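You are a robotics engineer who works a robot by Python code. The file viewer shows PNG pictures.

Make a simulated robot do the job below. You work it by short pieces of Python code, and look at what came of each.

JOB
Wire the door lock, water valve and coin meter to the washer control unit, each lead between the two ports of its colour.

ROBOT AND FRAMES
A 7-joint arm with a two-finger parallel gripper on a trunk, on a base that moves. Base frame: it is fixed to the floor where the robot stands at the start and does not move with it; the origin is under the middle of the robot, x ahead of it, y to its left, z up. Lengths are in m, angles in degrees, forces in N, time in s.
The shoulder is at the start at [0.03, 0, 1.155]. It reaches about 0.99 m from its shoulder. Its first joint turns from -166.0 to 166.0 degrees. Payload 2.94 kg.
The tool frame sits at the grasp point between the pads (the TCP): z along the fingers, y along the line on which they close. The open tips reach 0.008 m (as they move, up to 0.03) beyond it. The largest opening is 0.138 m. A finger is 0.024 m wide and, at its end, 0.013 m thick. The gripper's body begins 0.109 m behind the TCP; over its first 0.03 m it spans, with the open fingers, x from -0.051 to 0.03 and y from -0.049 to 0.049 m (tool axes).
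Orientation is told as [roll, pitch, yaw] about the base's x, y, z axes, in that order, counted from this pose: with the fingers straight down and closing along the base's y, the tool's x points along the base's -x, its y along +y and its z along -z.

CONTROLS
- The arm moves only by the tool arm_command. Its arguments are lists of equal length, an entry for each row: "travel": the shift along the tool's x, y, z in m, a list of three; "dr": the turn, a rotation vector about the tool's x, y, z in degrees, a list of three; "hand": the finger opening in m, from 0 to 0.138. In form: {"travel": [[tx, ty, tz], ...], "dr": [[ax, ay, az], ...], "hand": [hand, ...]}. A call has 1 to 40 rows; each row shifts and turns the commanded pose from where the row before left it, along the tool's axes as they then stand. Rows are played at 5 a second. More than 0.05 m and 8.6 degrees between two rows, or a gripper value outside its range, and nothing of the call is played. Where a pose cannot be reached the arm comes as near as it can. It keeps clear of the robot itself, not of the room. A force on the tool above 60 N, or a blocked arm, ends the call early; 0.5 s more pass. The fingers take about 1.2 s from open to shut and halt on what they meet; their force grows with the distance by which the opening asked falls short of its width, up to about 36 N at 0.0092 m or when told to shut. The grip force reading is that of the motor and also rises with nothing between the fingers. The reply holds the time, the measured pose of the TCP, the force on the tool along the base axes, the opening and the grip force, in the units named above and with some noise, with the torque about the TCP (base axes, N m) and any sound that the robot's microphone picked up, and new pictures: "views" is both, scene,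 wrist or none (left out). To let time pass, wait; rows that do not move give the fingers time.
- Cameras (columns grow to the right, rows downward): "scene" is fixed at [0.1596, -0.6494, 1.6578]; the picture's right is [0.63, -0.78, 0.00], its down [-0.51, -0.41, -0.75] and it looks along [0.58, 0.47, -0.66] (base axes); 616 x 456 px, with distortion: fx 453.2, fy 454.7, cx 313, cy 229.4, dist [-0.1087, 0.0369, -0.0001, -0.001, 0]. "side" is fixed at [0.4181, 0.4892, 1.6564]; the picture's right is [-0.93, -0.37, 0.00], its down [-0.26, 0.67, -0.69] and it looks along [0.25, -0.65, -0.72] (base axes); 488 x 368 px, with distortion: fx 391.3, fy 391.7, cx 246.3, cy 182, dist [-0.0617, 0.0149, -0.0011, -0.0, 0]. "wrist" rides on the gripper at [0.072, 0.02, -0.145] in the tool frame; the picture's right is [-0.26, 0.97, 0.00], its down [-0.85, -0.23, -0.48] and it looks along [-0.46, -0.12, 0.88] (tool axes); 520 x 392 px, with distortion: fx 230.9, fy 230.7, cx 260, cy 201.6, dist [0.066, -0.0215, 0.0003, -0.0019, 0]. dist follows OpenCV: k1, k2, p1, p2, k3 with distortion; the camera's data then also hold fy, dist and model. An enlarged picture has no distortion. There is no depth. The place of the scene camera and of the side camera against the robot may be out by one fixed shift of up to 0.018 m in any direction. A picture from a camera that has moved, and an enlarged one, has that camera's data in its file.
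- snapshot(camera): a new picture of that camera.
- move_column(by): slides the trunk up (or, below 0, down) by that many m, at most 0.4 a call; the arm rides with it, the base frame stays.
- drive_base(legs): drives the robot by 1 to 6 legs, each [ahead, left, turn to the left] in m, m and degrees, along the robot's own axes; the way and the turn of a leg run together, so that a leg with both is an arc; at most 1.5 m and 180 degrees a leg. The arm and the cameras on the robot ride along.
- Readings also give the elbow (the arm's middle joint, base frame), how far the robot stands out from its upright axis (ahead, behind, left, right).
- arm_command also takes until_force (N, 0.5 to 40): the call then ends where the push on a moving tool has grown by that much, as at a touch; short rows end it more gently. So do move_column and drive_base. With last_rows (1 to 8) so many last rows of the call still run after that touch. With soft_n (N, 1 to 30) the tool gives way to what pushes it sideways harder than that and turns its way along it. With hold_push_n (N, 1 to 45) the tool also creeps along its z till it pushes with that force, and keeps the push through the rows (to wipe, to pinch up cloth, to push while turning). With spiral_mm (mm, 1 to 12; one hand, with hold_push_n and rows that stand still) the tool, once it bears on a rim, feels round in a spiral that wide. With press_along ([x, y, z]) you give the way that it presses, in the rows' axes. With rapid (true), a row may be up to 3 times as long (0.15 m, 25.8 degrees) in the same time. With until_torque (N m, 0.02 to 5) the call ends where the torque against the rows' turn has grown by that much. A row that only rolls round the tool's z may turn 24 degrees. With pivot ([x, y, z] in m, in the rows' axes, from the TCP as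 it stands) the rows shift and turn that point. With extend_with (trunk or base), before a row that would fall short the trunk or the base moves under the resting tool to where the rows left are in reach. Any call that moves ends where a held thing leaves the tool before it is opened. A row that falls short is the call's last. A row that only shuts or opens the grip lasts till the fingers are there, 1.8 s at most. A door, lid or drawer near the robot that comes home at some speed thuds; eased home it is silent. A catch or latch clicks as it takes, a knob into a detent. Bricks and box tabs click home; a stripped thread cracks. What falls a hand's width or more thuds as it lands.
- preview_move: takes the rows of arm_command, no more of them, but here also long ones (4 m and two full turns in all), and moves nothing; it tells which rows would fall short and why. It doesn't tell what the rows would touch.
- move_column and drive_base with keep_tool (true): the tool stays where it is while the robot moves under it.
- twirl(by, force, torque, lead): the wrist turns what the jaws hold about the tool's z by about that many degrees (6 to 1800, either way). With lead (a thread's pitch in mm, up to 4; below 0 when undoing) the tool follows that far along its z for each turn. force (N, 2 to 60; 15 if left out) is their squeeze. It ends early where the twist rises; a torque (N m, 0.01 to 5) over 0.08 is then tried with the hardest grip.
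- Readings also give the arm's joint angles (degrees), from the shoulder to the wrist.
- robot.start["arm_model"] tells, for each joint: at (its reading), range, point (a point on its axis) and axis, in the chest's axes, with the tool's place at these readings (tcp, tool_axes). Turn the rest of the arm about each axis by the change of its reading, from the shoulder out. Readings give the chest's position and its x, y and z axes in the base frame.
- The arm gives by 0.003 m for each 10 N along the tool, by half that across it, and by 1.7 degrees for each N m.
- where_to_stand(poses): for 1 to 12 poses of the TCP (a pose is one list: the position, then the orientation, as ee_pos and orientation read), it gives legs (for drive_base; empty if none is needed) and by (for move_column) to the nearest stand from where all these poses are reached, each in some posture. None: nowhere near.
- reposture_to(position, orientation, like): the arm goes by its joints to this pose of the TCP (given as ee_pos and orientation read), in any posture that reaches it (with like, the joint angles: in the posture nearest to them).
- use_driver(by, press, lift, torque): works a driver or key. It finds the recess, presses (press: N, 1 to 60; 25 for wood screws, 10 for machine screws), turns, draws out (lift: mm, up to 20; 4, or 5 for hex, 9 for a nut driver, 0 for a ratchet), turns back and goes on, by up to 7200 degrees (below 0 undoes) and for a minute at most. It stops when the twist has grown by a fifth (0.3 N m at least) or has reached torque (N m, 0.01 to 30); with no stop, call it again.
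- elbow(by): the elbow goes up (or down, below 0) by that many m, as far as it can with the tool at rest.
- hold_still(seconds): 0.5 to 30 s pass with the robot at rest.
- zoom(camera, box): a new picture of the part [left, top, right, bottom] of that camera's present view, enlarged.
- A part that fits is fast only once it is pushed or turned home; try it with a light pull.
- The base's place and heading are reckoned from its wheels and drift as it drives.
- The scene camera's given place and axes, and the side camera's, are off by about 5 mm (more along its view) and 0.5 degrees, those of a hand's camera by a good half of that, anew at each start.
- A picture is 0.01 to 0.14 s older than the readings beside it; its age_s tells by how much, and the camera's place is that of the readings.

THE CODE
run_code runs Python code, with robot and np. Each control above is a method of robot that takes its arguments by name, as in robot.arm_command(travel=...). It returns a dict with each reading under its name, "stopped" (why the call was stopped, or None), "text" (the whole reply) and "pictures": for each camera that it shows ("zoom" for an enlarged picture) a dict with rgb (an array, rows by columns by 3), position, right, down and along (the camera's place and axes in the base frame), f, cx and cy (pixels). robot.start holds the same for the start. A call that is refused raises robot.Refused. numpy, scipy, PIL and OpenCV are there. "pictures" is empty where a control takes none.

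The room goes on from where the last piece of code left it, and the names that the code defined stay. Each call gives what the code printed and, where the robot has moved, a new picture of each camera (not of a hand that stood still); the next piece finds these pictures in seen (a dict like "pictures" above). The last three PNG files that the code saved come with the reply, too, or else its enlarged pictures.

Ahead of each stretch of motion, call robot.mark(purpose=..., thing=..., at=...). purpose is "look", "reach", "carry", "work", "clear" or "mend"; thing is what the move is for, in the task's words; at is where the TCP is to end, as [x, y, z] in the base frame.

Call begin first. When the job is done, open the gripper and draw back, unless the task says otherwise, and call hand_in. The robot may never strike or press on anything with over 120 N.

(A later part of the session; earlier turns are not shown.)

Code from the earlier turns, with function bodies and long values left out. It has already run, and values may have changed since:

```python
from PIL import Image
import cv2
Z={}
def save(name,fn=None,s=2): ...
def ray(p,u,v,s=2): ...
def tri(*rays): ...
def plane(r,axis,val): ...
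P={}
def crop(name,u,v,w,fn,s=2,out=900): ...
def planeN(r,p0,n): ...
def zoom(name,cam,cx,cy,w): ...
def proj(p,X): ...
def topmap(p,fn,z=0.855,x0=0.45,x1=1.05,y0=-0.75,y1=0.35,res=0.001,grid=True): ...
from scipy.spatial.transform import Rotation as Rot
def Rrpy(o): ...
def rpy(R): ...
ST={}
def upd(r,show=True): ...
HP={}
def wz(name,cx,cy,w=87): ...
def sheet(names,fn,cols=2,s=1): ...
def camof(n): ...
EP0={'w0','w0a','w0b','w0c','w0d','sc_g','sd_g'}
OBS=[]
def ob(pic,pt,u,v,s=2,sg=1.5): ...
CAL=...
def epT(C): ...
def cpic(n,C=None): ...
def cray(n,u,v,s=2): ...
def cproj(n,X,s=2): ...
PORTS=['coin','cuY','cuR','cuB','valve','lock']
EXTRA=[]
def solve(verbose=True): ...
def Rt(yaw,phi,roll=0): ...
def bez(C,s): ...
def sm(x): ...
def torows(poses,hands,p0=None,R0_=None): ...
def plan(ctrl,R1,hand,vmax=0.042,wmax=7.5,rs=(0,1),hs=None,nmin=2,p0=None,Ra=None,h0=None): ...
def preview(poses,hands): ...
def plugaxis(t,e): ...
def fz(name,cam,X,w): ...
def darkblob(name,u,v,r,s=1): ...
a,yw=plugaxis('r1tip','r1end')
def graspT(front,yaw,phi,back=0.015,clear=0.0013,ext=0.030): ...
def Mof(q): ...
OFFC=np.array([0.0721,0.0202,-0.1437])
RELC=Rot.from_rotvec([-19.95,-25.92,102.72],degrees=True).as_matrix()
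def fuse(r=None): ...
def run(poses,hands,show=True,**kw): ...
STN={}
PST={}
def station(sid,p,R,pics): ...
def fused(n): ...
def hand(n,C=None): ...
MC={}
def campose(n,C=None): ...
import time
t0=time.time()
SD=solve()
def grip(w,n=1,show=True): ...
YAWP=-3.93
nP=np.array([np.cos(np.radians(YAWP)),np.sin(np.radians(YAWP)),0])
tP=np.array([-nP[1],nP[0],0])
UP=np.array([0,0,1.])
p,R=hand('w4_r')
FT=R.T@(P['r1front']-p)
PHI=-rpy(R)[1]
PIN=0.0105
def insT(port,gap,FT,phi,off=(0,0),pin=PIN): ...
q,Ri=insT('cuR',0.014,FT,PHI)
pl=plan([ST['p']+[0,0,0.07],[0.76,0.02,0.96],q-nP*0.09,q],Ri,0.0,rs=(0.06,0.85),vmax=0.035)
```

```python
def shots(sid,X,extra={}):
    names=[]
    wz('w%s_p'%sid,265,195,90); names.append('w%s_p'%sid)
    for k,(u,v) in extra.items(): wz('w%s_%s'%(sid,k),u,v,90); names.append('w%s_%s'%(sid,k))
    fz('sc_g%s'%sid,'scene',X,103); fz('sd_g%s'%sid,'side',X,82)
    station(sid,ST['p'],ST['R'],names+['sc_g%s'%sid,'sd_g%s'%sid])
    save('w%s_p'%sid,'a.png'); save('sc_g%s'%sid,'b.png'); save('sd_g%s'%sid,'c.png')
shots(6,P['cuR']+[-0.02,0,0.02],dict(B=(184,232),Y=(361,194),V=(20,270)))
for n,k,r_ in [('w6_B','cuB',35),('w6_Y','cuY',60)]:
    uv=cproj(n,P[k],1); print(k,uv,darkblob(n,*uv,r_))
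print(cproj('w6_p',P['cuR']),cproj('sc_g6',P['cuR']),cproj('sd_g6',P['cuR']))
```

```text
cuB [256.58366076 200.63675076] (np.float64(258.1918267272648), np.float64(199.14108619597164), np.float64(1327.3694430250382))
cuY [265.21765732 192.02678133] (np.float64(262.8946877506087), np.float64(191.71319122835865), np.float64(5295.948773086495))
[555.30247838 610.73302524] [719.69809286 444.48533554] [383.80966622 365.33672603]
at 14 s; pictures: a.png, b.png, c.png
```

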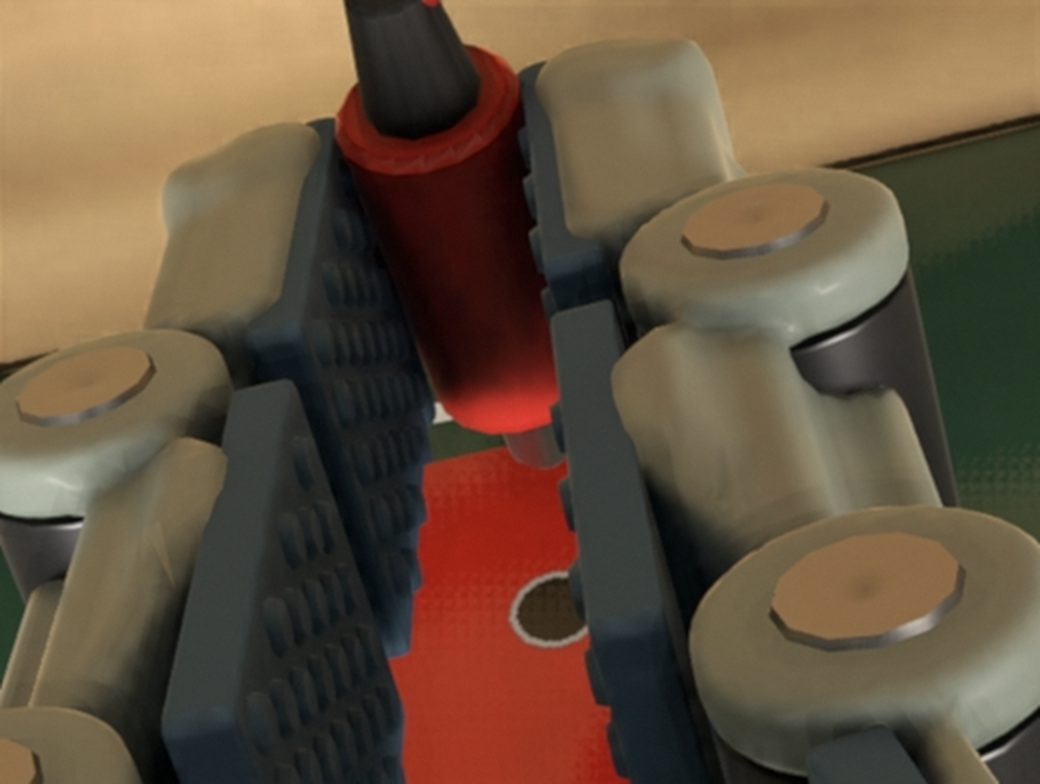

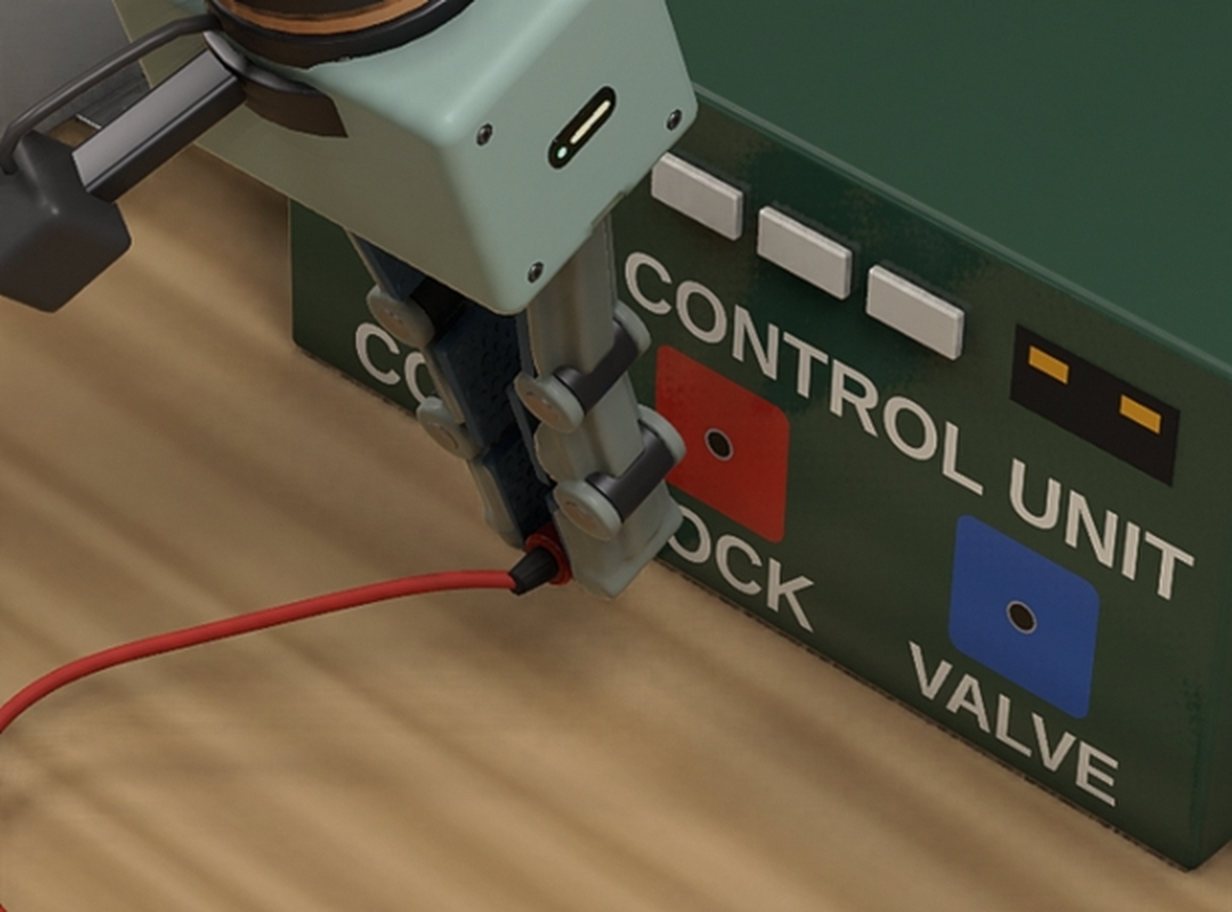

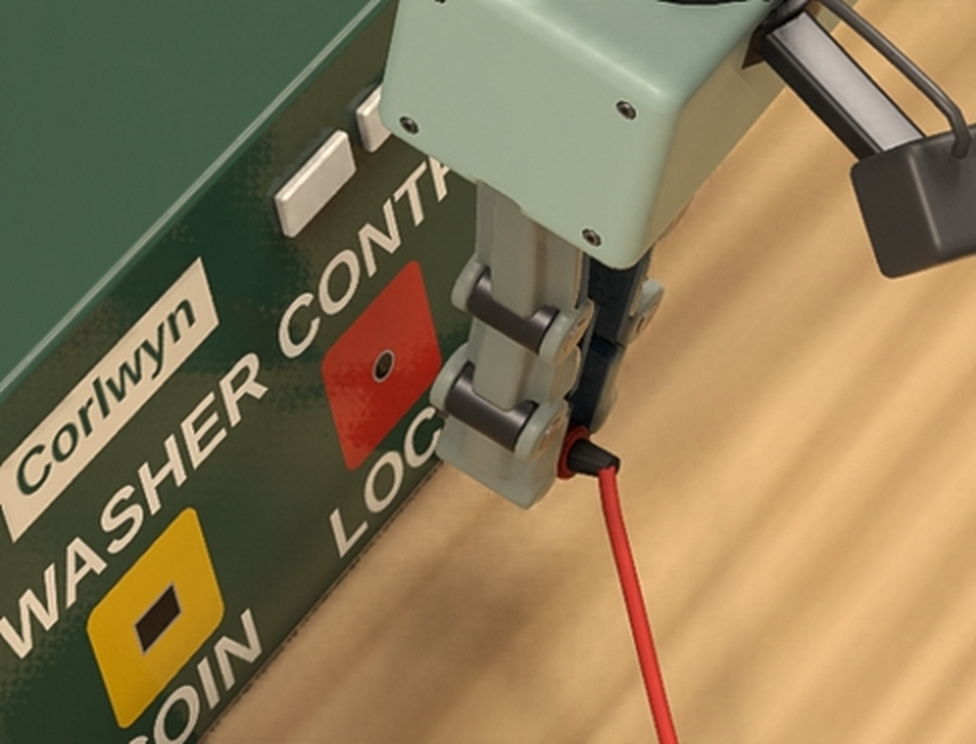

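```python
print(ST['r']['chest position'],ST['r']['chest axes'])
def scr(nm):
    a=CAL['scr']; return np.array([a[0] if nm[2]=='r' else a[1],a[2]*(1 if nm[0]=='+' else -1),a[3] if nm[1]=='t' else a[4]])
for pic,d in {'sc_g6':{'-tr':(485,134),'-br':(535,272),'-bf':(674,119)},'sd_g6':{'+bf':(408,124),'+tr':(626,110),'+br':(591,237)}}.items():
    for k,uv in d.items():
        print(pic,k,(cproj(pic,ST['p']+ST['R']@scr(k))-uv).round(1)); ob(pic,'@'+k,*uv)
ob('w6_B','cuB',258.2,199.1,1,1.5);ob('w6_Y','cuY',262.9,191.7,1,1.5);ob('w6_p','cuR',556,609,2,3)
def rel(port,FT,pin=PIN):
    f=ST['p']+ST['R']@FT; ax=ST['R']@np.array([-np.cos(np.radians(PHI)),0,np.sin(np.radians(PHI))]); d=f+ax*pin-P[port]
    print('tip vs port mm: along %.1f left %.1f up %.1f'%(d@nP*1e3,d@tP*1e3,d[2]*1e3),' axis yaw %.2f pitch %.2f'%(np.degrees(np.arcsin(ax@tP)),np.degrees(np.arcsin(ax[2]))),'roll %.2f'%rpy(ST['R'])[0]); return d
rel('cuR',FT)
q,Ri=insT('cuR',0.003,FT,PHI)
r=run(*plan([q-nP*0.005,q],Ri,0.0,vmax=0.006)); rel('cuR',FT)
```

```text
[0.1855, -0.1833, 1.1534] [[0.9999, 0.0117, 0.0], [-0.0117, 0.9999, -0.0001], [0.0, 0.0001, 1.0]]
sc_g6 -tr [1.9 2.9]
sc_g6 -br [3.3 2. ]
sc_g6 -bf [3.3 2.5]
sd_g6 +bf [-0.5 -0.4]
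sd_g6 +tr [-0.8 -0.9]
sd_g6 +br [-0.8 -0.4]
tip vs port mm: along -14.9 left 2.8 up -2.2  axis yaw 0.19 pitch 0.23 roll -0.31
{'t': 15.7, 'stopped': None, 'ee_pos': [0.8762, -0.1008, 0.9208], 'orientation': [0.1, -19.6, -4.3], 'force': [0.1, 0.7, -0.5], 'ft_torque': [-0.01, 0.01, -0.04], 'gripper_width': 0.0127, 'finger_force': 36.2, 'joint angles': [-19.6, 48.0, -17.7, 83.4, 15.8, 31.6, 2.5]}
  pose [ 0.8749 -0.1008  0.9218] err mm [ 0.1 -2.7  0.8] deg [ 0.1   0.18 -0.39] cam-read [-2.2 -0.   1.7]
tip vs port mm: along -2.8 left -2.9 up 0.7  axis yaw -0.39 pitch -0.19 roll 0.10
at 16 s; pictures: scene, wrist, side
```

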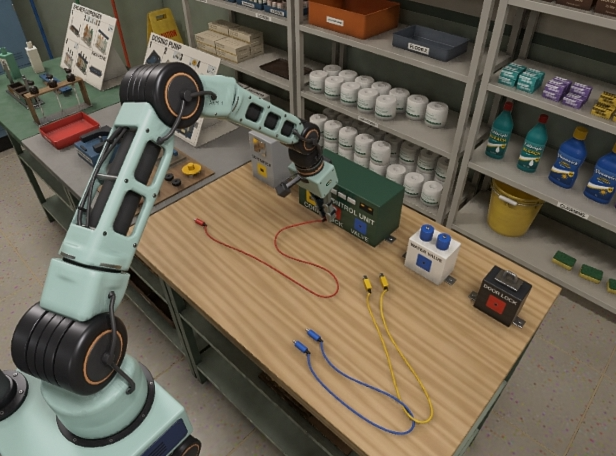

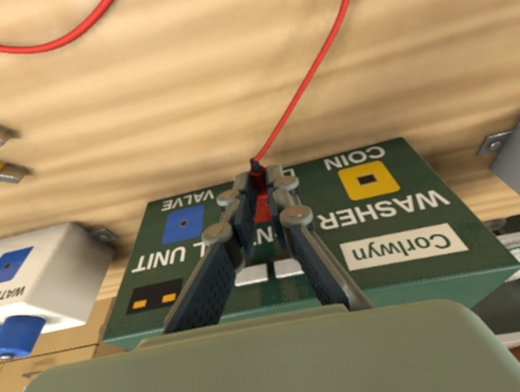

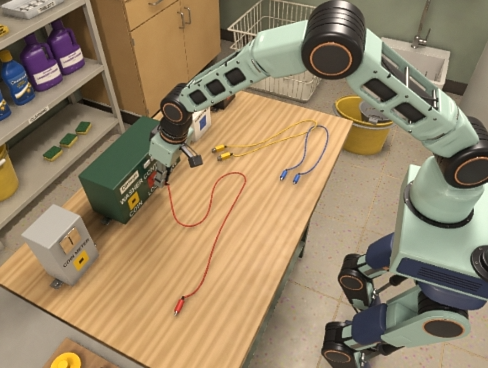

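```python
ST['c']=(q+np.array([0.0003,-0.0028,0.0011]),ST['R'].copy())
def _start(): return ST['c']
_plan=plan
def plan(ctrl,R1,hand,**kw):
    kw.setdefault('p0',ST['c'][0]); kw.setdefault('Ra',ST['c'][1]); return _plan(ctrl,R1,hand,**kw)
def preview(poses,hands): print(robot.preview_move(**torows(poses,hands,*ST['c']))['text'])
STD=('t','ee_pos','orientation','force','ft_torque','gripper_width','finger_force','joint angles','elbow',"joints allow a turn about the tool's z of",'trunk travel left (down, up)','robot x, y, heading','stands out','chest position','chest axes')
def run(poses,hands,show=True,**kw):
    rows=torows(poses,hands,*ST['c'])
    r=upd(robot.arm_command(**rows,**kw),show); d=fuse()
    ST['c']=poses[-1]
    if r['stopped'] or 'hold_push_n' in kw:
        ST['c']=(ST['p'].copy(),poses[-1][1])
    if show: print('  pose',ST['p'].round(4),'err mm',((ST['p']-poses[-1][0])*1e3).round(1),'deg',Rot.from_matrix(ST['R']@poses[-1][1].T).as_rotvec(degrees=True).round(2),'cam-read',d.round(1))
    extra=[l for l in r['text'].split('\n') if l.split(':')[0] not in STD]
    if extra: print('  >>',extra)
    return r
shots(7,P['cuR']+[-0.02,0,0.02],dict(B=(183,225),Y=(366,180)))
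for n,k,r_ in [('w7_B','cuB',35),('w7_Y','cuY',60)]:
    uv=cproj(n,P[k],1); print(k,uv,darkblob(n,*uv,r_))
print(cproj('w7_p',P['cuR']),cproj('sc_g7',P['cuR']),cproj('sd_g7',P['cuR']))
for pic,ks in {'sc_g7':['-tr','-br','-bf'],'sd_g7':['+bf','+tr','+br']}.items():
    for k in ks: print(pic,k,cproj(pic,ST['p']+ST['R']@scr(k)).round(1))
```

```text
cuB [263.07833259 185.40949083] (np.float64(258.82566872005407), np.float64(186.67621179592823), np.float64(1369.2155036538186))
cuY [274.72252598 189.17519652] (np.float64(268.24991546994147), np.float64(193.1242519312274), np.float64(5371.919080677153))
[588.68045937 474.31806799] [719.69809286 444.48533554] [383.80966622 365.33672603]
sc_g7 -tr [557.9 104.1]
sc_g7 -br [605.3 242.9]
sc_g7 -bf [745.6  93.1]
sd_g7 +bf [364.1  70.4]
sd_g7 +tr [576.5  53.3]
sd_g7 +br [544.4 183.4]
at 16 s; pictures: a.png, b.png, c.png
```

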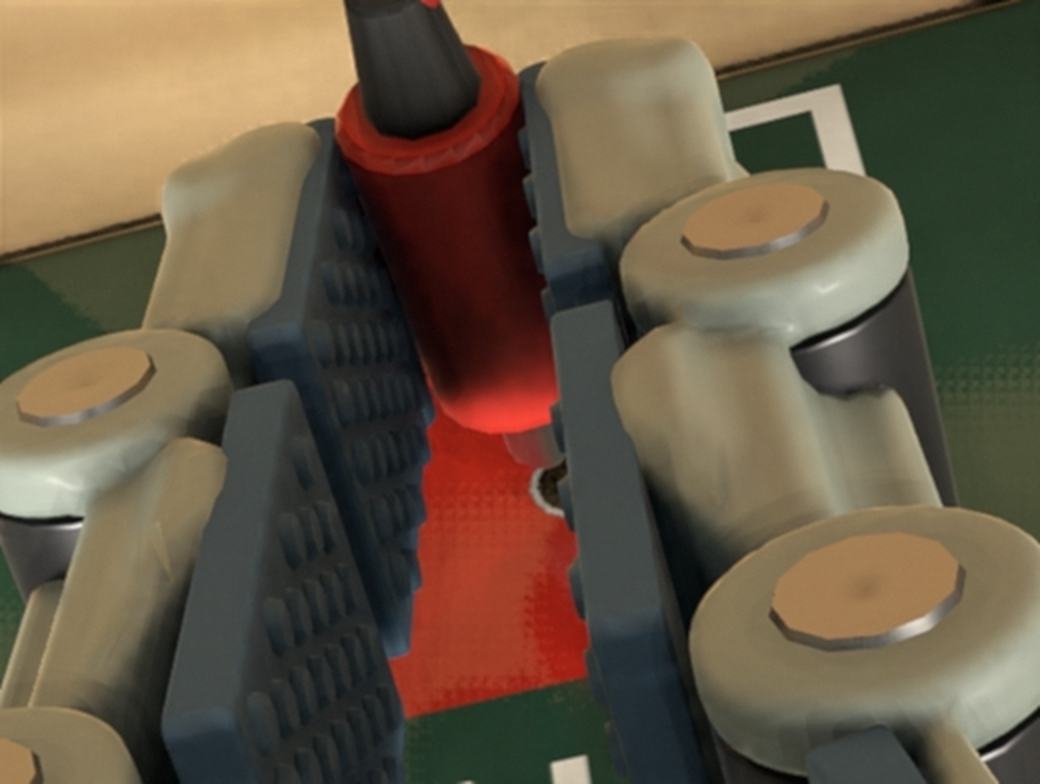

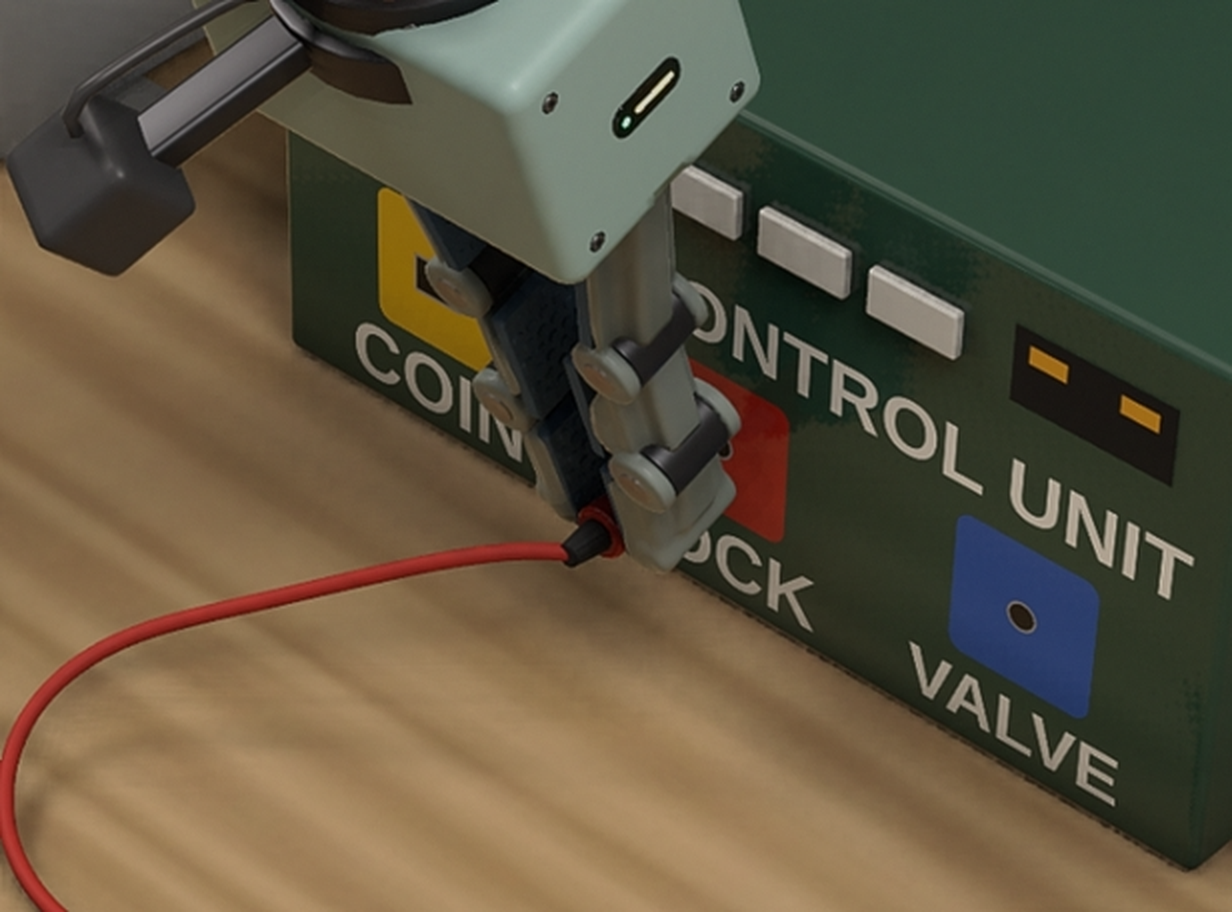

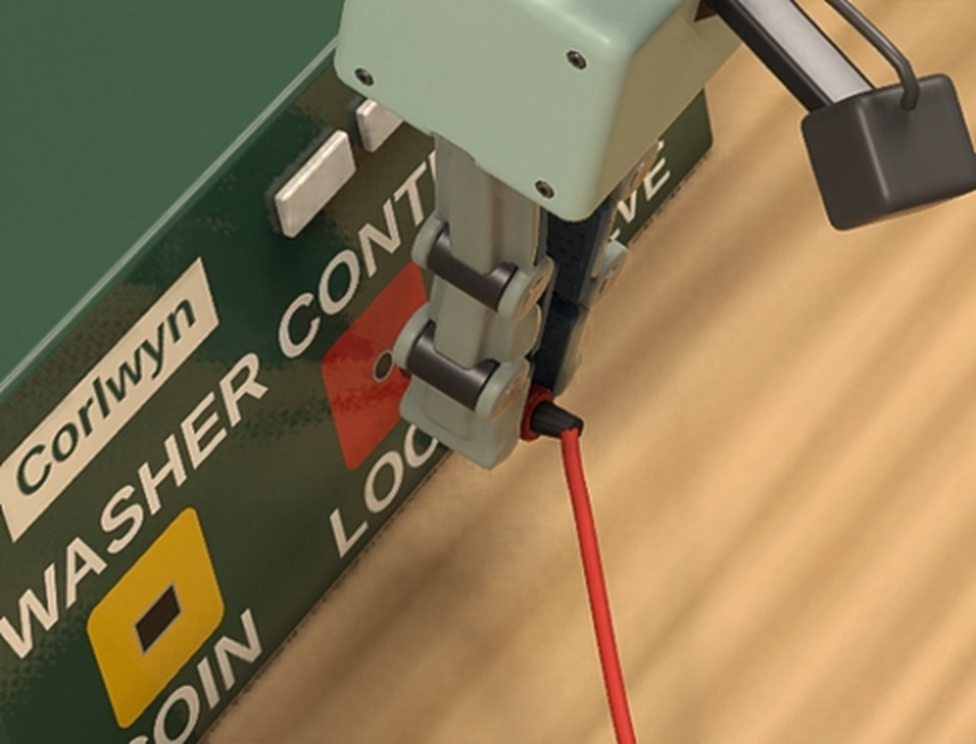

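```python
def screwblob(name,u,v,r=11):
    im=Z[name]['rgb'].astype(float); u=(u+.5)/2-.5; v=(v+.5)/2-.5
    H,W=im.shape[:2]
    if not(10<u<W-10 and 10<v<H-10): return None
    yy,xx=np.mgrid[:H,:W]
    for rr in (r,8,7.5):
        d=np.hypot(xx-u,yy-v); bg=np.median(im[(d>rr-1.5)&(d<rr+1)],0)
        if not(bg[1]>bg[0]+6 and bg[1]>70): return None
        g=(im[...,1]-im[...,0])/(bg[1]-bg[0]); lum=im.sum(2)/bg.sum()
        w=np.clip((0.75-np.minimum(g,lum))/0.3,0,1)*(d<rr)
        if w.sum()<12: return None
        u,v=(w*xx).sum()/w.sum(),(w*yy).sum()/w.sum()
    if w.sum()>110: return None
    return (u+.5)*2-.5,(v+.5)*2-.5
def screws(pic,p,R):
    out=[]; o,_=campose(pic)
    for sy in '+-':
        n=R[:,1]*(1 if sy=='+' else -1); v=o-p; 
        if n@v/np.linalg.norm(v)<0.25: continue
        for k in ('tr','tf','br','bf'):
            uv=cproj(pic,p+R@scr(sy+k)); b=screwblob(pic,*uv)
            if b is not None and np.hypot(*(np.array(b)-uv))<16: out.append((pic,'@'+sy+k,b[0],b[1],2,1.5))
    return out
o7=screws('sc_g7',ST['p'],ST['R'])+screws('sd_g7',ST['p'],ST['R']); print(np.round([o[2:4] for o in o7],1))
OBS+=o7; ob('w7_B','cuB',258.8,186.7,1,1.2);ob('w7_Y','cuY',268.2,193.1,1,1.2);ob('w7_p','cuR',574,483,2,4)
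EXTRA[1]=lambda C,Q: np.concatenate([C['s%s'%s]/([0.0008]*3+[0.002]*3) for s in STN])
t0=time.time();SD=solve();print(time.time()-t0)
for k in PORTS+['r1front','r2tip','r2end']: print(k,P[k].round(4),(SD[k]*1e3).round(1))
for s in STN: print(s,(CAL['s%s'%s][:3]*1e3).round(1),np.degrees(CAL['s%s'%s][3:]).round(2),(SD_:=None))
p,R=hand('w4_r'); FT=R.T@(P['r1front']-p); print(FT); FT[1]=0
ST['p'],ST['R']=hand('w7_p'); d=rel('cuR',FT)
```

```text
[[549.8 103. ]
 [741.   94.3]
 [576.1  59.9]
 [542.1 193.2]
 [363.   79.1]]
cost 40.8 n 427
scene [-3.3 10.9 -8.8] [-0.22 -0.   -0.01]
side [-10.5   4.9  -3.8] [-0.09  0.16  0.07]
wrist [ 2.4 -0.8 -1.6] [-0.16 -0.05 -0.03]
ep [-0.0008 -0.0014 -0.0001] scr [ 0.0211 -0.021   0.0479 -0.1637 -0.1216]
  big ('sc_g4', '#m28f') [-6.6 -3.4]
18.02708673477173
coin [0.9318 0.1836 0.8935] [0.6 0.6 0.7]
cuY [ 0.9179 -0.016   0.8936] [0.6 0.5 0.7]
cuR [ 0.9122 -0.1011  0.8934] [0.6 0.5 0.7]
cuB [ 0.9064 -0.1858  0.8934] [0.6 0.6 0.7]
valve [ 0.8931 -0.3757  0.8935] [0.8 0.7 0.7]
lock [ 0.8802 -0.5603  0.8935] [1.1 1.  0.8]
r1front [0.7241 0.2004 0.8554] [0.5 0.9 0.9]
r2tip [0.6833 0.2057 0.8555] [0.6 0.6 0.8]
r2end [0.6875 0.1596 0.8552] [0.5 0.6 0.8]
0 [-0.  -0.   0.7] [-0.03 -0.09  0.  ] None
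1 [-0.  -0.2 -0.3] [ 0.01 -0.   -0.02] None
2 [ 0.6 -0.7 -0.3] [-0.02  0.06  0.04] None
3 [-0.   0.2  0.2] [0. 0. 0.] None
4 [-0.2  0.1 -0.3] [-0.06  0.02 -0.02] None
6 [-0.3 -0.1  0.5] [-0.04  0.04 -0.02] None
7 [ 0.   0.7 -0.4] [-0.08 -0.07 -0.  ] None
[-0.01319386 -0.00072027  0.03398158]
tip vs port mm: along -2.9 left -1.7 up 0.4  axis yaw -0.39 pitch -0.11 roll 0.02
at 16 s; pictures: none, as the robot has not moved
```

```python
def line(pts,R,hand): return [(np.array(p),R) for p in pts],[hand]*len(pts)
c0,Rc=ST['c']; vis0=ST['p']-np.array(STN[7][0])
base=c0-tP*(d@tP)-UP*d[2]
pts=[c0+(base-c0)*0.7,base+nP*0.0007]+[base+nP*s for s in np.arange(0.0022,0.0175,0.0015)]
robot.mark(purpose='work',thing='red lead, first plug, into the control unit LOCK port',at=(base+nP*0.0135).tolist())
r=run(*line(pts,Rc,0.0),until_force=14); rel('cuR',FT)
```

```text
{'t': 18.6, 'stopped': None, 'ee_pos': [0.8855, -0.0997, 0.9209], 'orientation': [0.2, -18.9, -4.4], 'force': [-11.7, -0.5, 3.8], 'ft_torque': [-0.02, 0.24, -0.06], 'gripper_width': 0.0127, 'finger_force': 36.1, 'joint angles': [-19.7, 50.3, -18.7, 79.1, 17.1, 34.7, 2.2]}
  pose [ 0.8847 -0.0996  0.9222] err mm [-7.7  0.7  0.5] deg [ 0.08  0.65 -0.15] cam-read [-1.4  0.2  2.2]
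tip vs port mm: along 6.4 left -0.6 up 0.8  axis yaw -0.54 pitch -0.84 roll 0.12
at 19 s; pictures: scene, wrist, side
```

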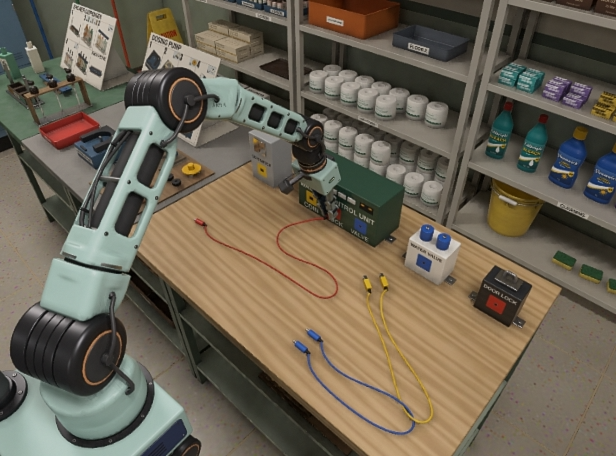

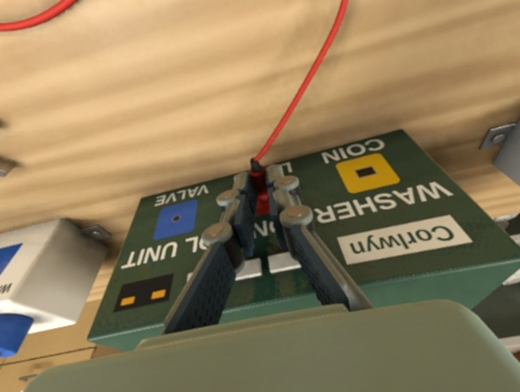

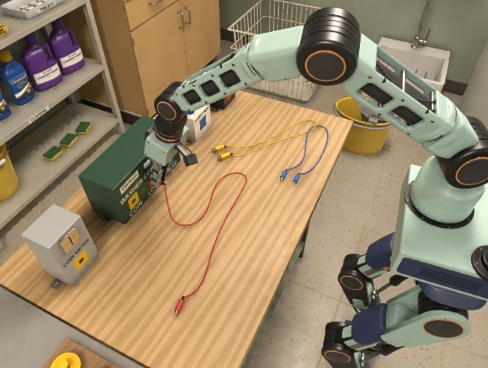

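```python
print(r['text'])
shots(8,P['cuR']+[-0.02,0,0.02],dict(B=(176,218),Y=(367,171)))
for n,k,r_ in [('w8_B','cuB',35),('w8_Y','cuY',60)]:
    uv=cproj(n,P[k],1); print(k,uv,darkblob(n,*uv,r_))
print(cproj('w8_p',P['cuR']))
for pic,ks in {'sc_g8':['-tr','-br','-bf'],'sd_g8':['+bf','+tr','+br']}.items():
    for k in ks: print(pic,k,cproj(pic,ST['p']+ST['R']@scr(k)).round(1))
```

```text
t: 18.6
ee_pos: [0.8855, -0.0997, 0.9209]
orientation: [0.2, -18.9, -4.4]
force: [-11.7, -0.5, 3.8]
ft_torque: [-0.02, 0.24, -0.06]
gripper_width: 0.0127
finger_force: 36.1
joint angles: [-19.7, 50.3, -18.7, 79.1, 17.1, 34.7, 2.2]
elbow: [0.498, -0.0908, 1.3608]
joints allow a turn about the tool's z of: [200.0, -220.0]
trunk travel left (down, up): [-0.375, 0.079]
robot x, y, heading: [0.1823, -0.1799, 0.7]
stands out: [0.723, 0.283, 0.283, 0.283]
chest position: [0.1852, -0.1826, 1.1538]
chest axes: [[0.9999, 0.0117, 0.0017], [-0.0117, 0.9999, 0.0001], [-0.0017, -0.0001, 1.0]]
cuB [263.74611115 195.15416569] (np.float64(257.4588862369477), np.float64(198.13478151922519), np.float64(1411.6248305189201))
cuY [258.23432472 196.87725596] (np.float64(255.30505094051213), np.float64(201.87903816936333), np.float64(5646.275311419635))
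[534.47459886 402.43061108]
sc_g8 -tr [586.1  66.9]
sc_g8 -br [630.8 208.1]
sc_g8 -bf [770.6  61.4]
sd_g8 +bf [309.3  60.8]
sd_g8 +tr [517.2  40.4]
sd_g8 +br [489.3 172.4]
at 19 s; pictures: a.png, b.png, c.png
```

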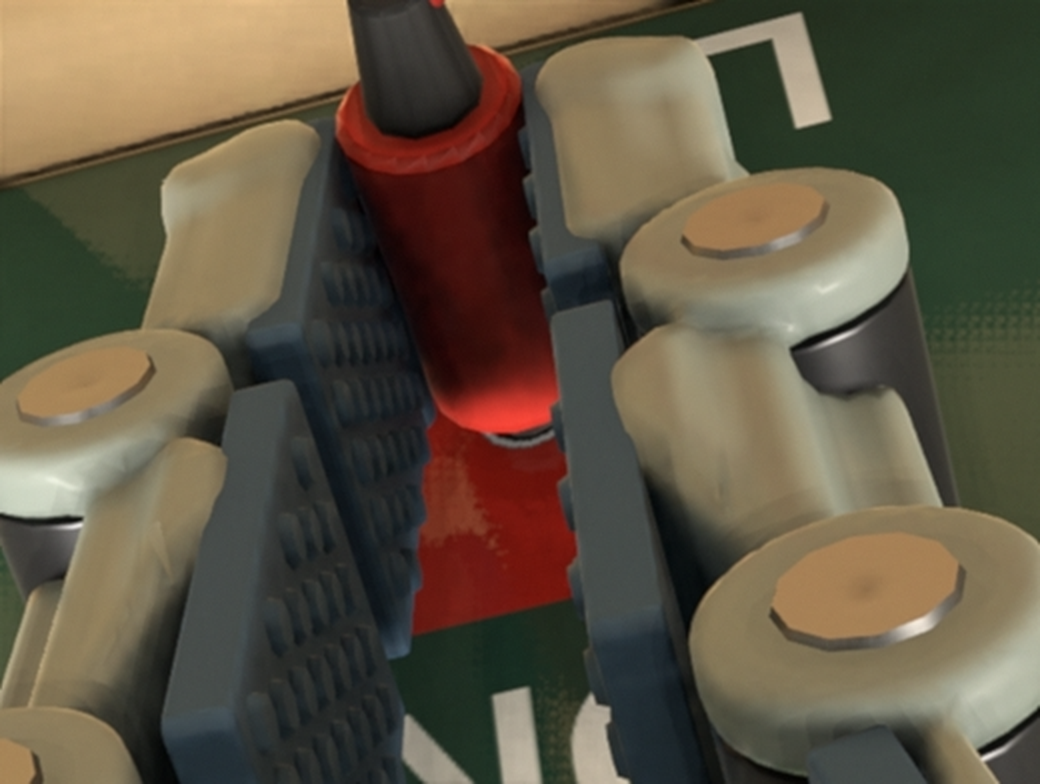

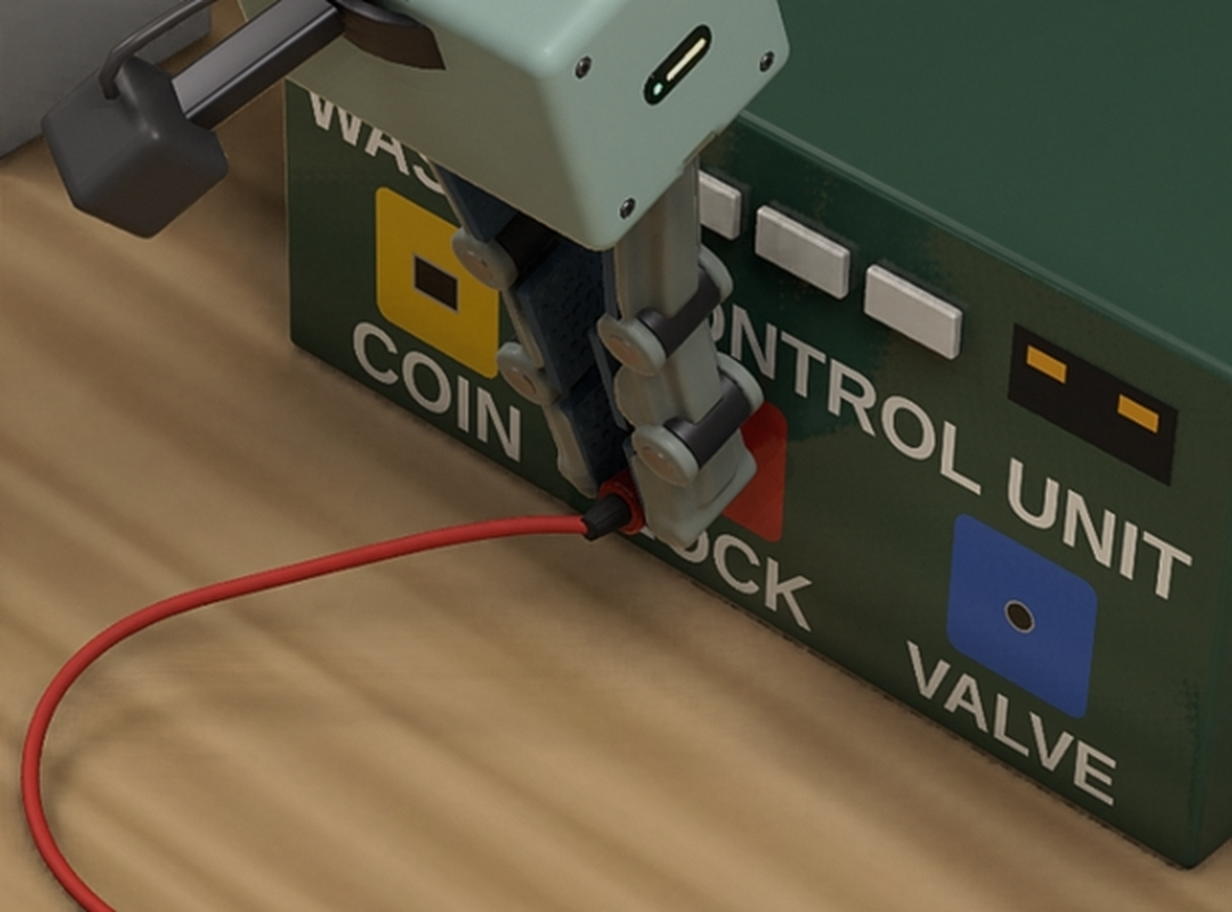

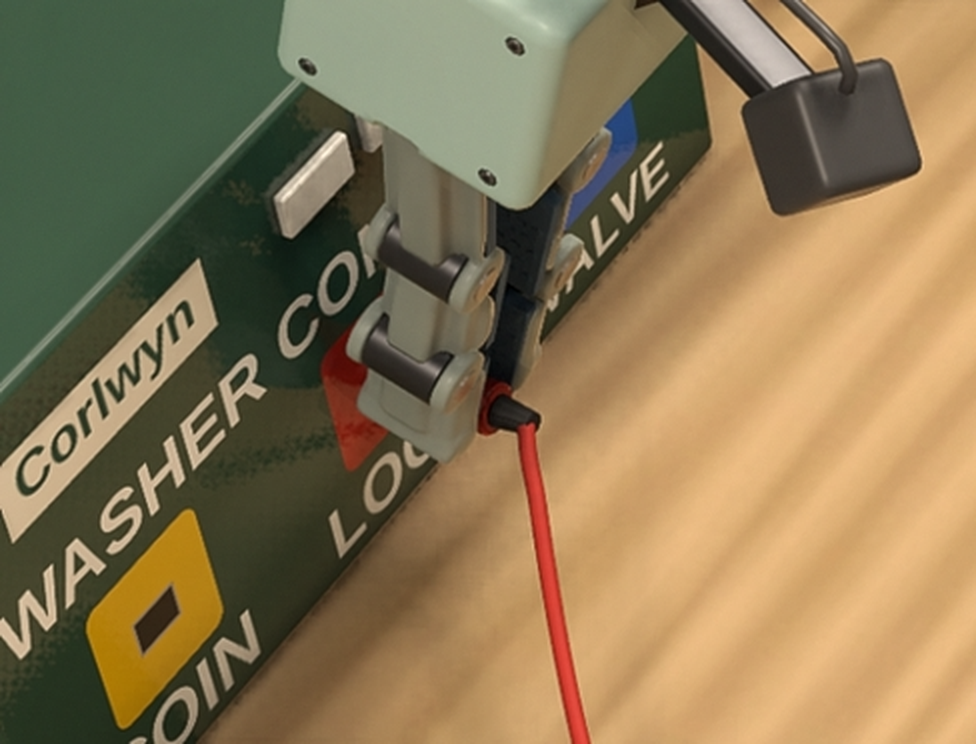

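```python
c0,Rc=ST['c']
r=run(*line([c0+nP*s for s in np.arange(0.002,0.0125,0.002)],Rc,0.0),until_force=16); rel('cuR',FT)
```

```text
{'t': 20.1, 'stopped': None, 'ee_pos': [0.8908, -0.0997, 0.9216], 'orientation': [0.0, -17.7, -4.2], 'force': [-24.5, 0.3, 2.2], 'ft_torque': [0.02, 0.58, 0.01], 'gripper_width': 0.0127, 'finger_force': 35.9, 'joint angles': [-18.9, 51.8, -18.6, 76.0, 16.9, 37.6, 2.3]}
  pose [ 0.8903 -0.0999  0.9217] err mm [-14.1   1.2  -0. ] deg [-0.01  1.83  0.11] cam-read [-0.9 -0.3  0.2]
  >> ['heard: snap']
tip vs port mm: along 11.5 left -0.5 up -0.4  axis yaw -0.29 pitch -2.01 roll -0.06
at 20 s; pictures: scene, wrist, side
```

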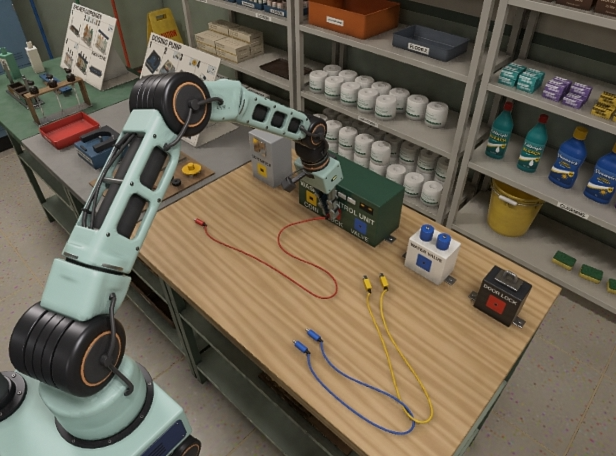

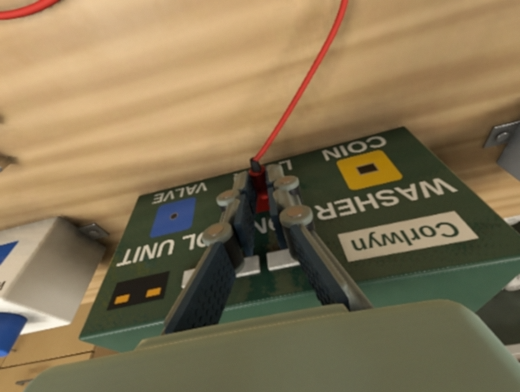

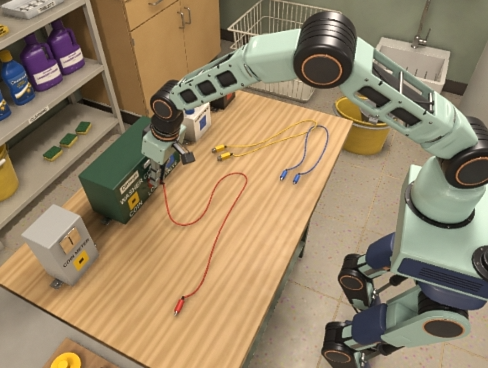

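```python
c0,Rc=ST['c']
robot.mark(purpose='work',thing='red lead, first plug: light pull test',at=(ST['p']-nP*0.001).tolist())
r=run(*line([c0-nP*s for s in (0.005,0.010,0.014,0.0165,0.0175,0.0175,0.0175)],Rc,0.0)); rel('cuR',FT)
wz('t',265,195,90); save('t','a.png')
```

```text
{'t': 21.6, 'stopped': None, 'ee_pos': [0.89, -0.0999, 0.9203], 'orientation': [0.2, -20.0, -4.3], 'force': [7.1, 1.1, -3.5], 'ft_torque': [0.06, -0.09, 0.07], 'gripper_width': 0.0127, 'finger_force': 35.8, 'joint angles': [-19.5, 49.7, -18.4, 80.3, 17.1, 32.7, 1.9]}
  pose [ 0.8892 -0.0999  0.9209] err mm [ 2.3 -0.  -0.8] deg [ 0.06 -0.39  0.08] cam-read [-1.4 -0.1  1.1]
  >> ['mean force: [6.84, 0.79, -3.9]']
tip vs port mm: along 11.5 left -0.5 up 0.2  axis yaw -0.32 pitch 0.20 roll 0.19
at 22 s; pictures: scene, wrist, side, a.png
```

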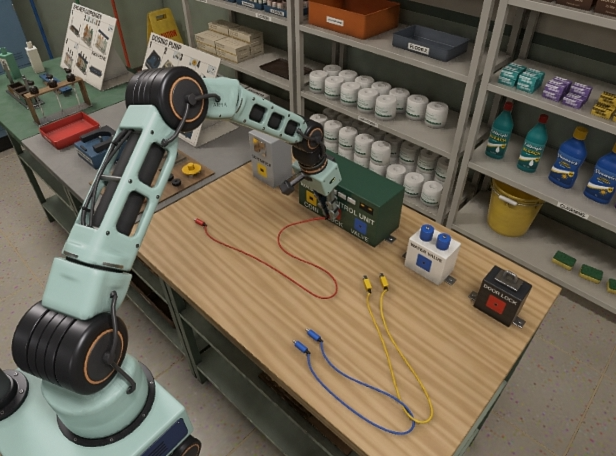

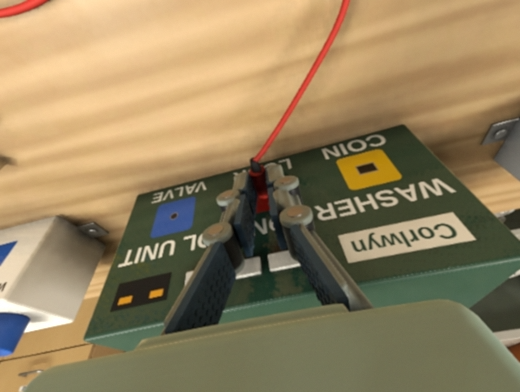

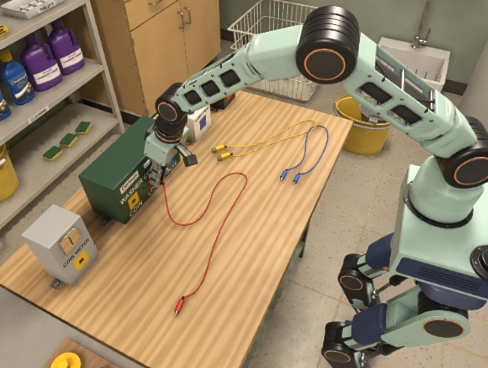

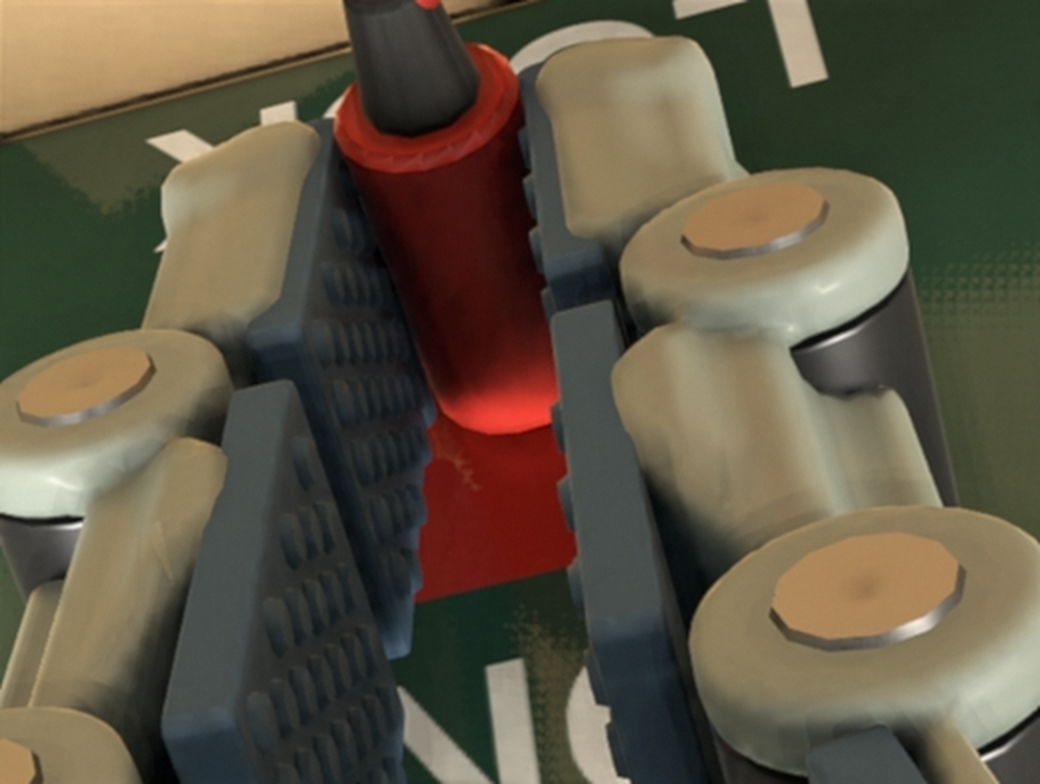

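```python
def fzz(name,cam,X,w):
    uv=proj(cpic('sc_cu' if cam=='scene' else 'sd_cu')|{k:robot.start['pictures'][cam][k] for k in('f','fy','cx','cy','dist')},X); zoom(name,cam,uv[0],uv[1],w)
def mark(name,pts,fn,s=2):
    im=np.array(Image.fromarray(Z[name]['rgb']).resize((Z[name]['rgb'].shape[1]*s,Z[name]['rgb'].shape[0]*s),Image.LANCZOS))
    for X in pts:
        u,v=cproj(name,X,s); cv2.drawMarker(im,(int(round(u)),int(round(v))),(0,255,0),cv2.MARKER_CROSS,12,1)
    Image.fromarray(im).save(fn)
fzz('sd_t','side',P['r2tip'],82); mark('sd_t',[P['r2tip'],P['r2end']],'a.png')
fzz('sc_t','scene',P['r2tip'],103); mark('sc_t',[P['r2tip'],P['r2end']],'b.png')
```

```text
at 22 s; pictures: a.png, b.png
```

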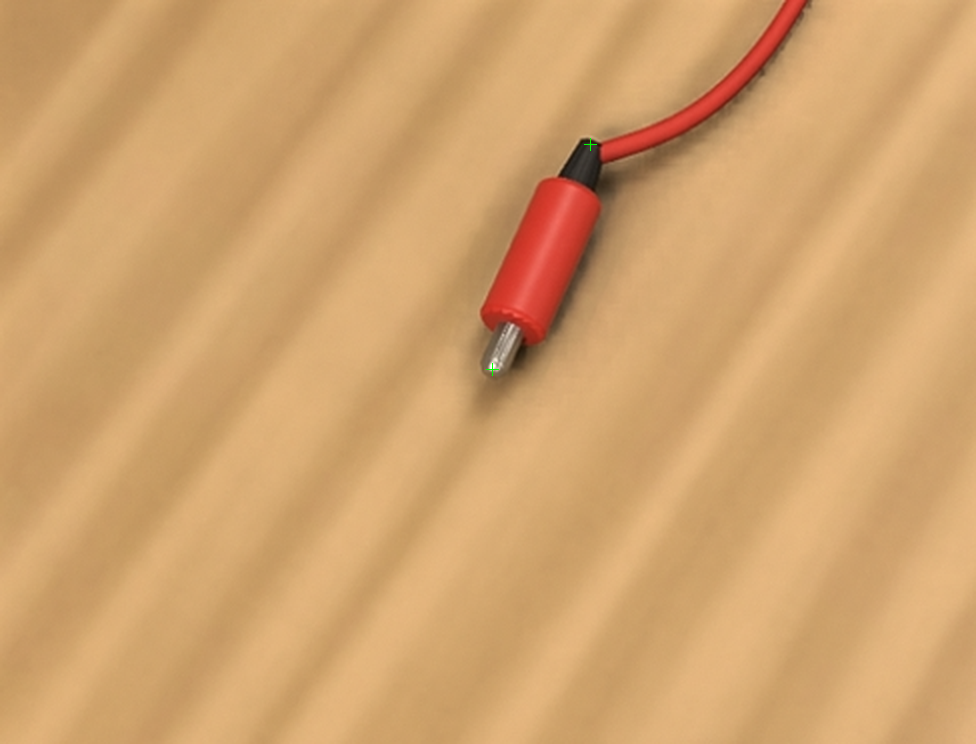

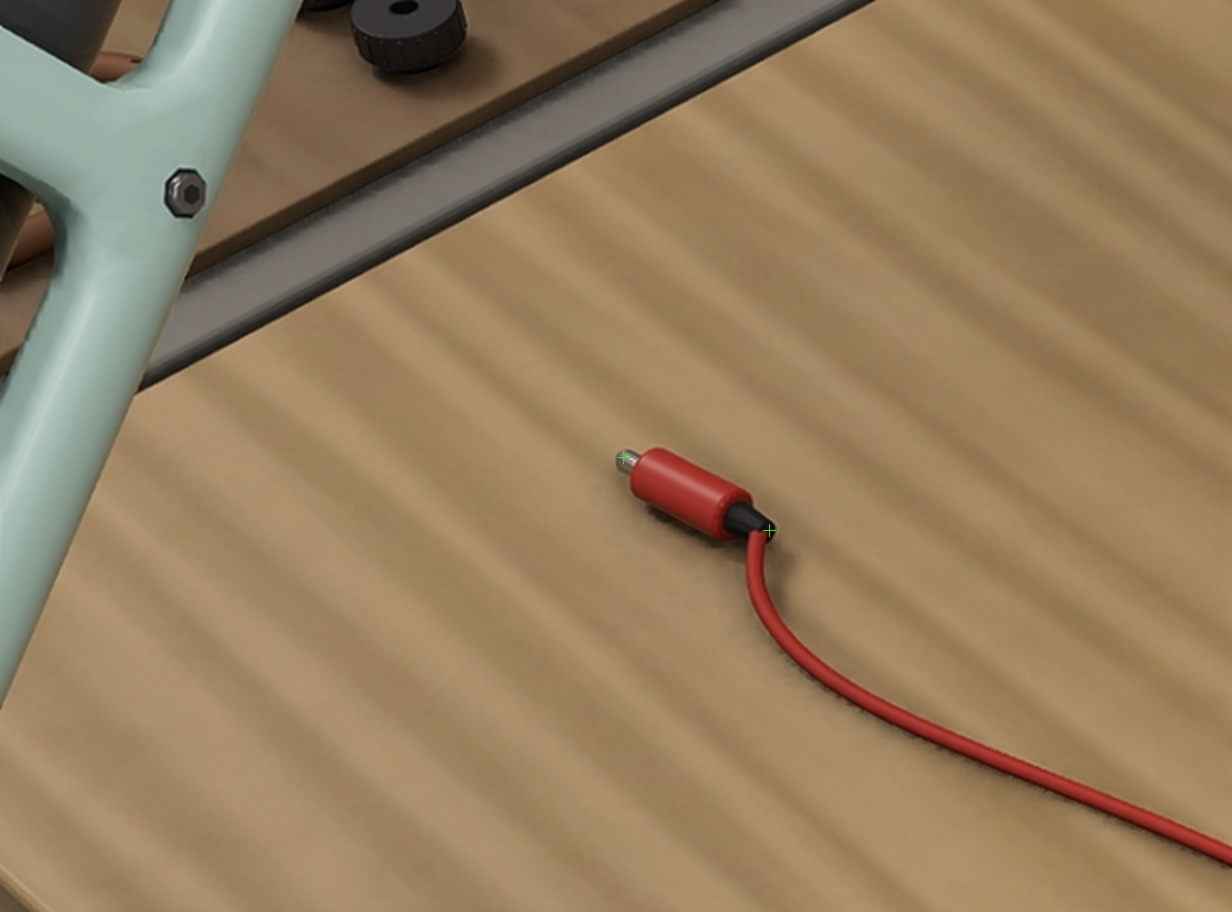

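```python
def release(thing,relax=0.002,w=0.030,back=0.04):
    c0,Rc=ST['c']; c1=c0+nP*relax; dirn=-Rc[:,2]-nP*0.25; dirn/=np.linalg.norm(dirn); e=c1+dirn*back
    robot.mark(purpose='clear',thing=thing,at=e.tolist())
    poses=[(c1,Rc),(c1,Rc)]+[(c1+dirn*back*s,Rc) for s in (0.15,0.55,1.0)]
    return run(poses,[0.0]+[w]*4)
release('red lead, first plug')
a,yw=plugaxis('r2tip','r2end'); front=P['r2tip']-a*0.0087
g,Rg=graspT(front,yw,20,back=0.0148,clear=0.0013); pre=g-Rg[:,2]*0.022
c0=ST['c'][0]
pl=plan([c0+[-0.06,0.03,0.03],pre-Rg[:,2]*0.11,pre],Rg,0.030,rs=(0.05,0.85))
robot.mark(purpose='reach',thing='red lead (door lock), second plug',at=g.tolist())
r=run(*pl)
wz('w9_p',265,180,100); fz('sc_g9','scene',ST['p'],103); fz('sd_g9','side',ST['p'],82); station(9,ST['p'],ST['R'],['w9_p','sc_g9','sd_g9'])
mark('w9_p',[P['r2tip'],P['r2end'],front,front-a*0.0275],'a.png')
```

```text
{'t': 23.3, 'stopped': None, 'ee_pos': [0.869, -0.0995, 0.9545], 'orientation': [0.3, -19.5, -4.3], 'force': [0.0, -0.9, -0.3], 'ft_torque': [0.01, -0.02, 0.02], 'gripper_width': 0.0298, 'finger_force': 0.0, 'joint angles': [-20.9, 44.3, -19.3, 84.3, 15.9, 34.6, 2.4]}
  pose [ 0.8688 -0.0992  0.9548] err mm [ 1.  -0.6 -0.9] deg [0.18 0.07 0.12] cam-read [-0.4  0.6  0.6]
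{'t': 27.2, 'stopped': None, 'ee_pos': [0.6859, 0.1639, 0.9028], 'orientation': [0.1, -20.1, 95.5], 'force': [-0.2, 0.3, 0.1], 'ft_torque': [0.01, 0.01, 0.0], 'gripper_width': 0.0298, 'finger_force': 0.1, 'joint angles': [-12.6, 46.2, 20.5, 92.0, 6.9, 36.3, -73.8]}
  pose [0.6866 0.1642 0.9034] err mm [-0.5 -0.4  0.1] deg [0.13 0.14 0.15] cam-read [1.2 0.6 1. ]
at 27 s; pictures: scene, wrist, side, a.png
```

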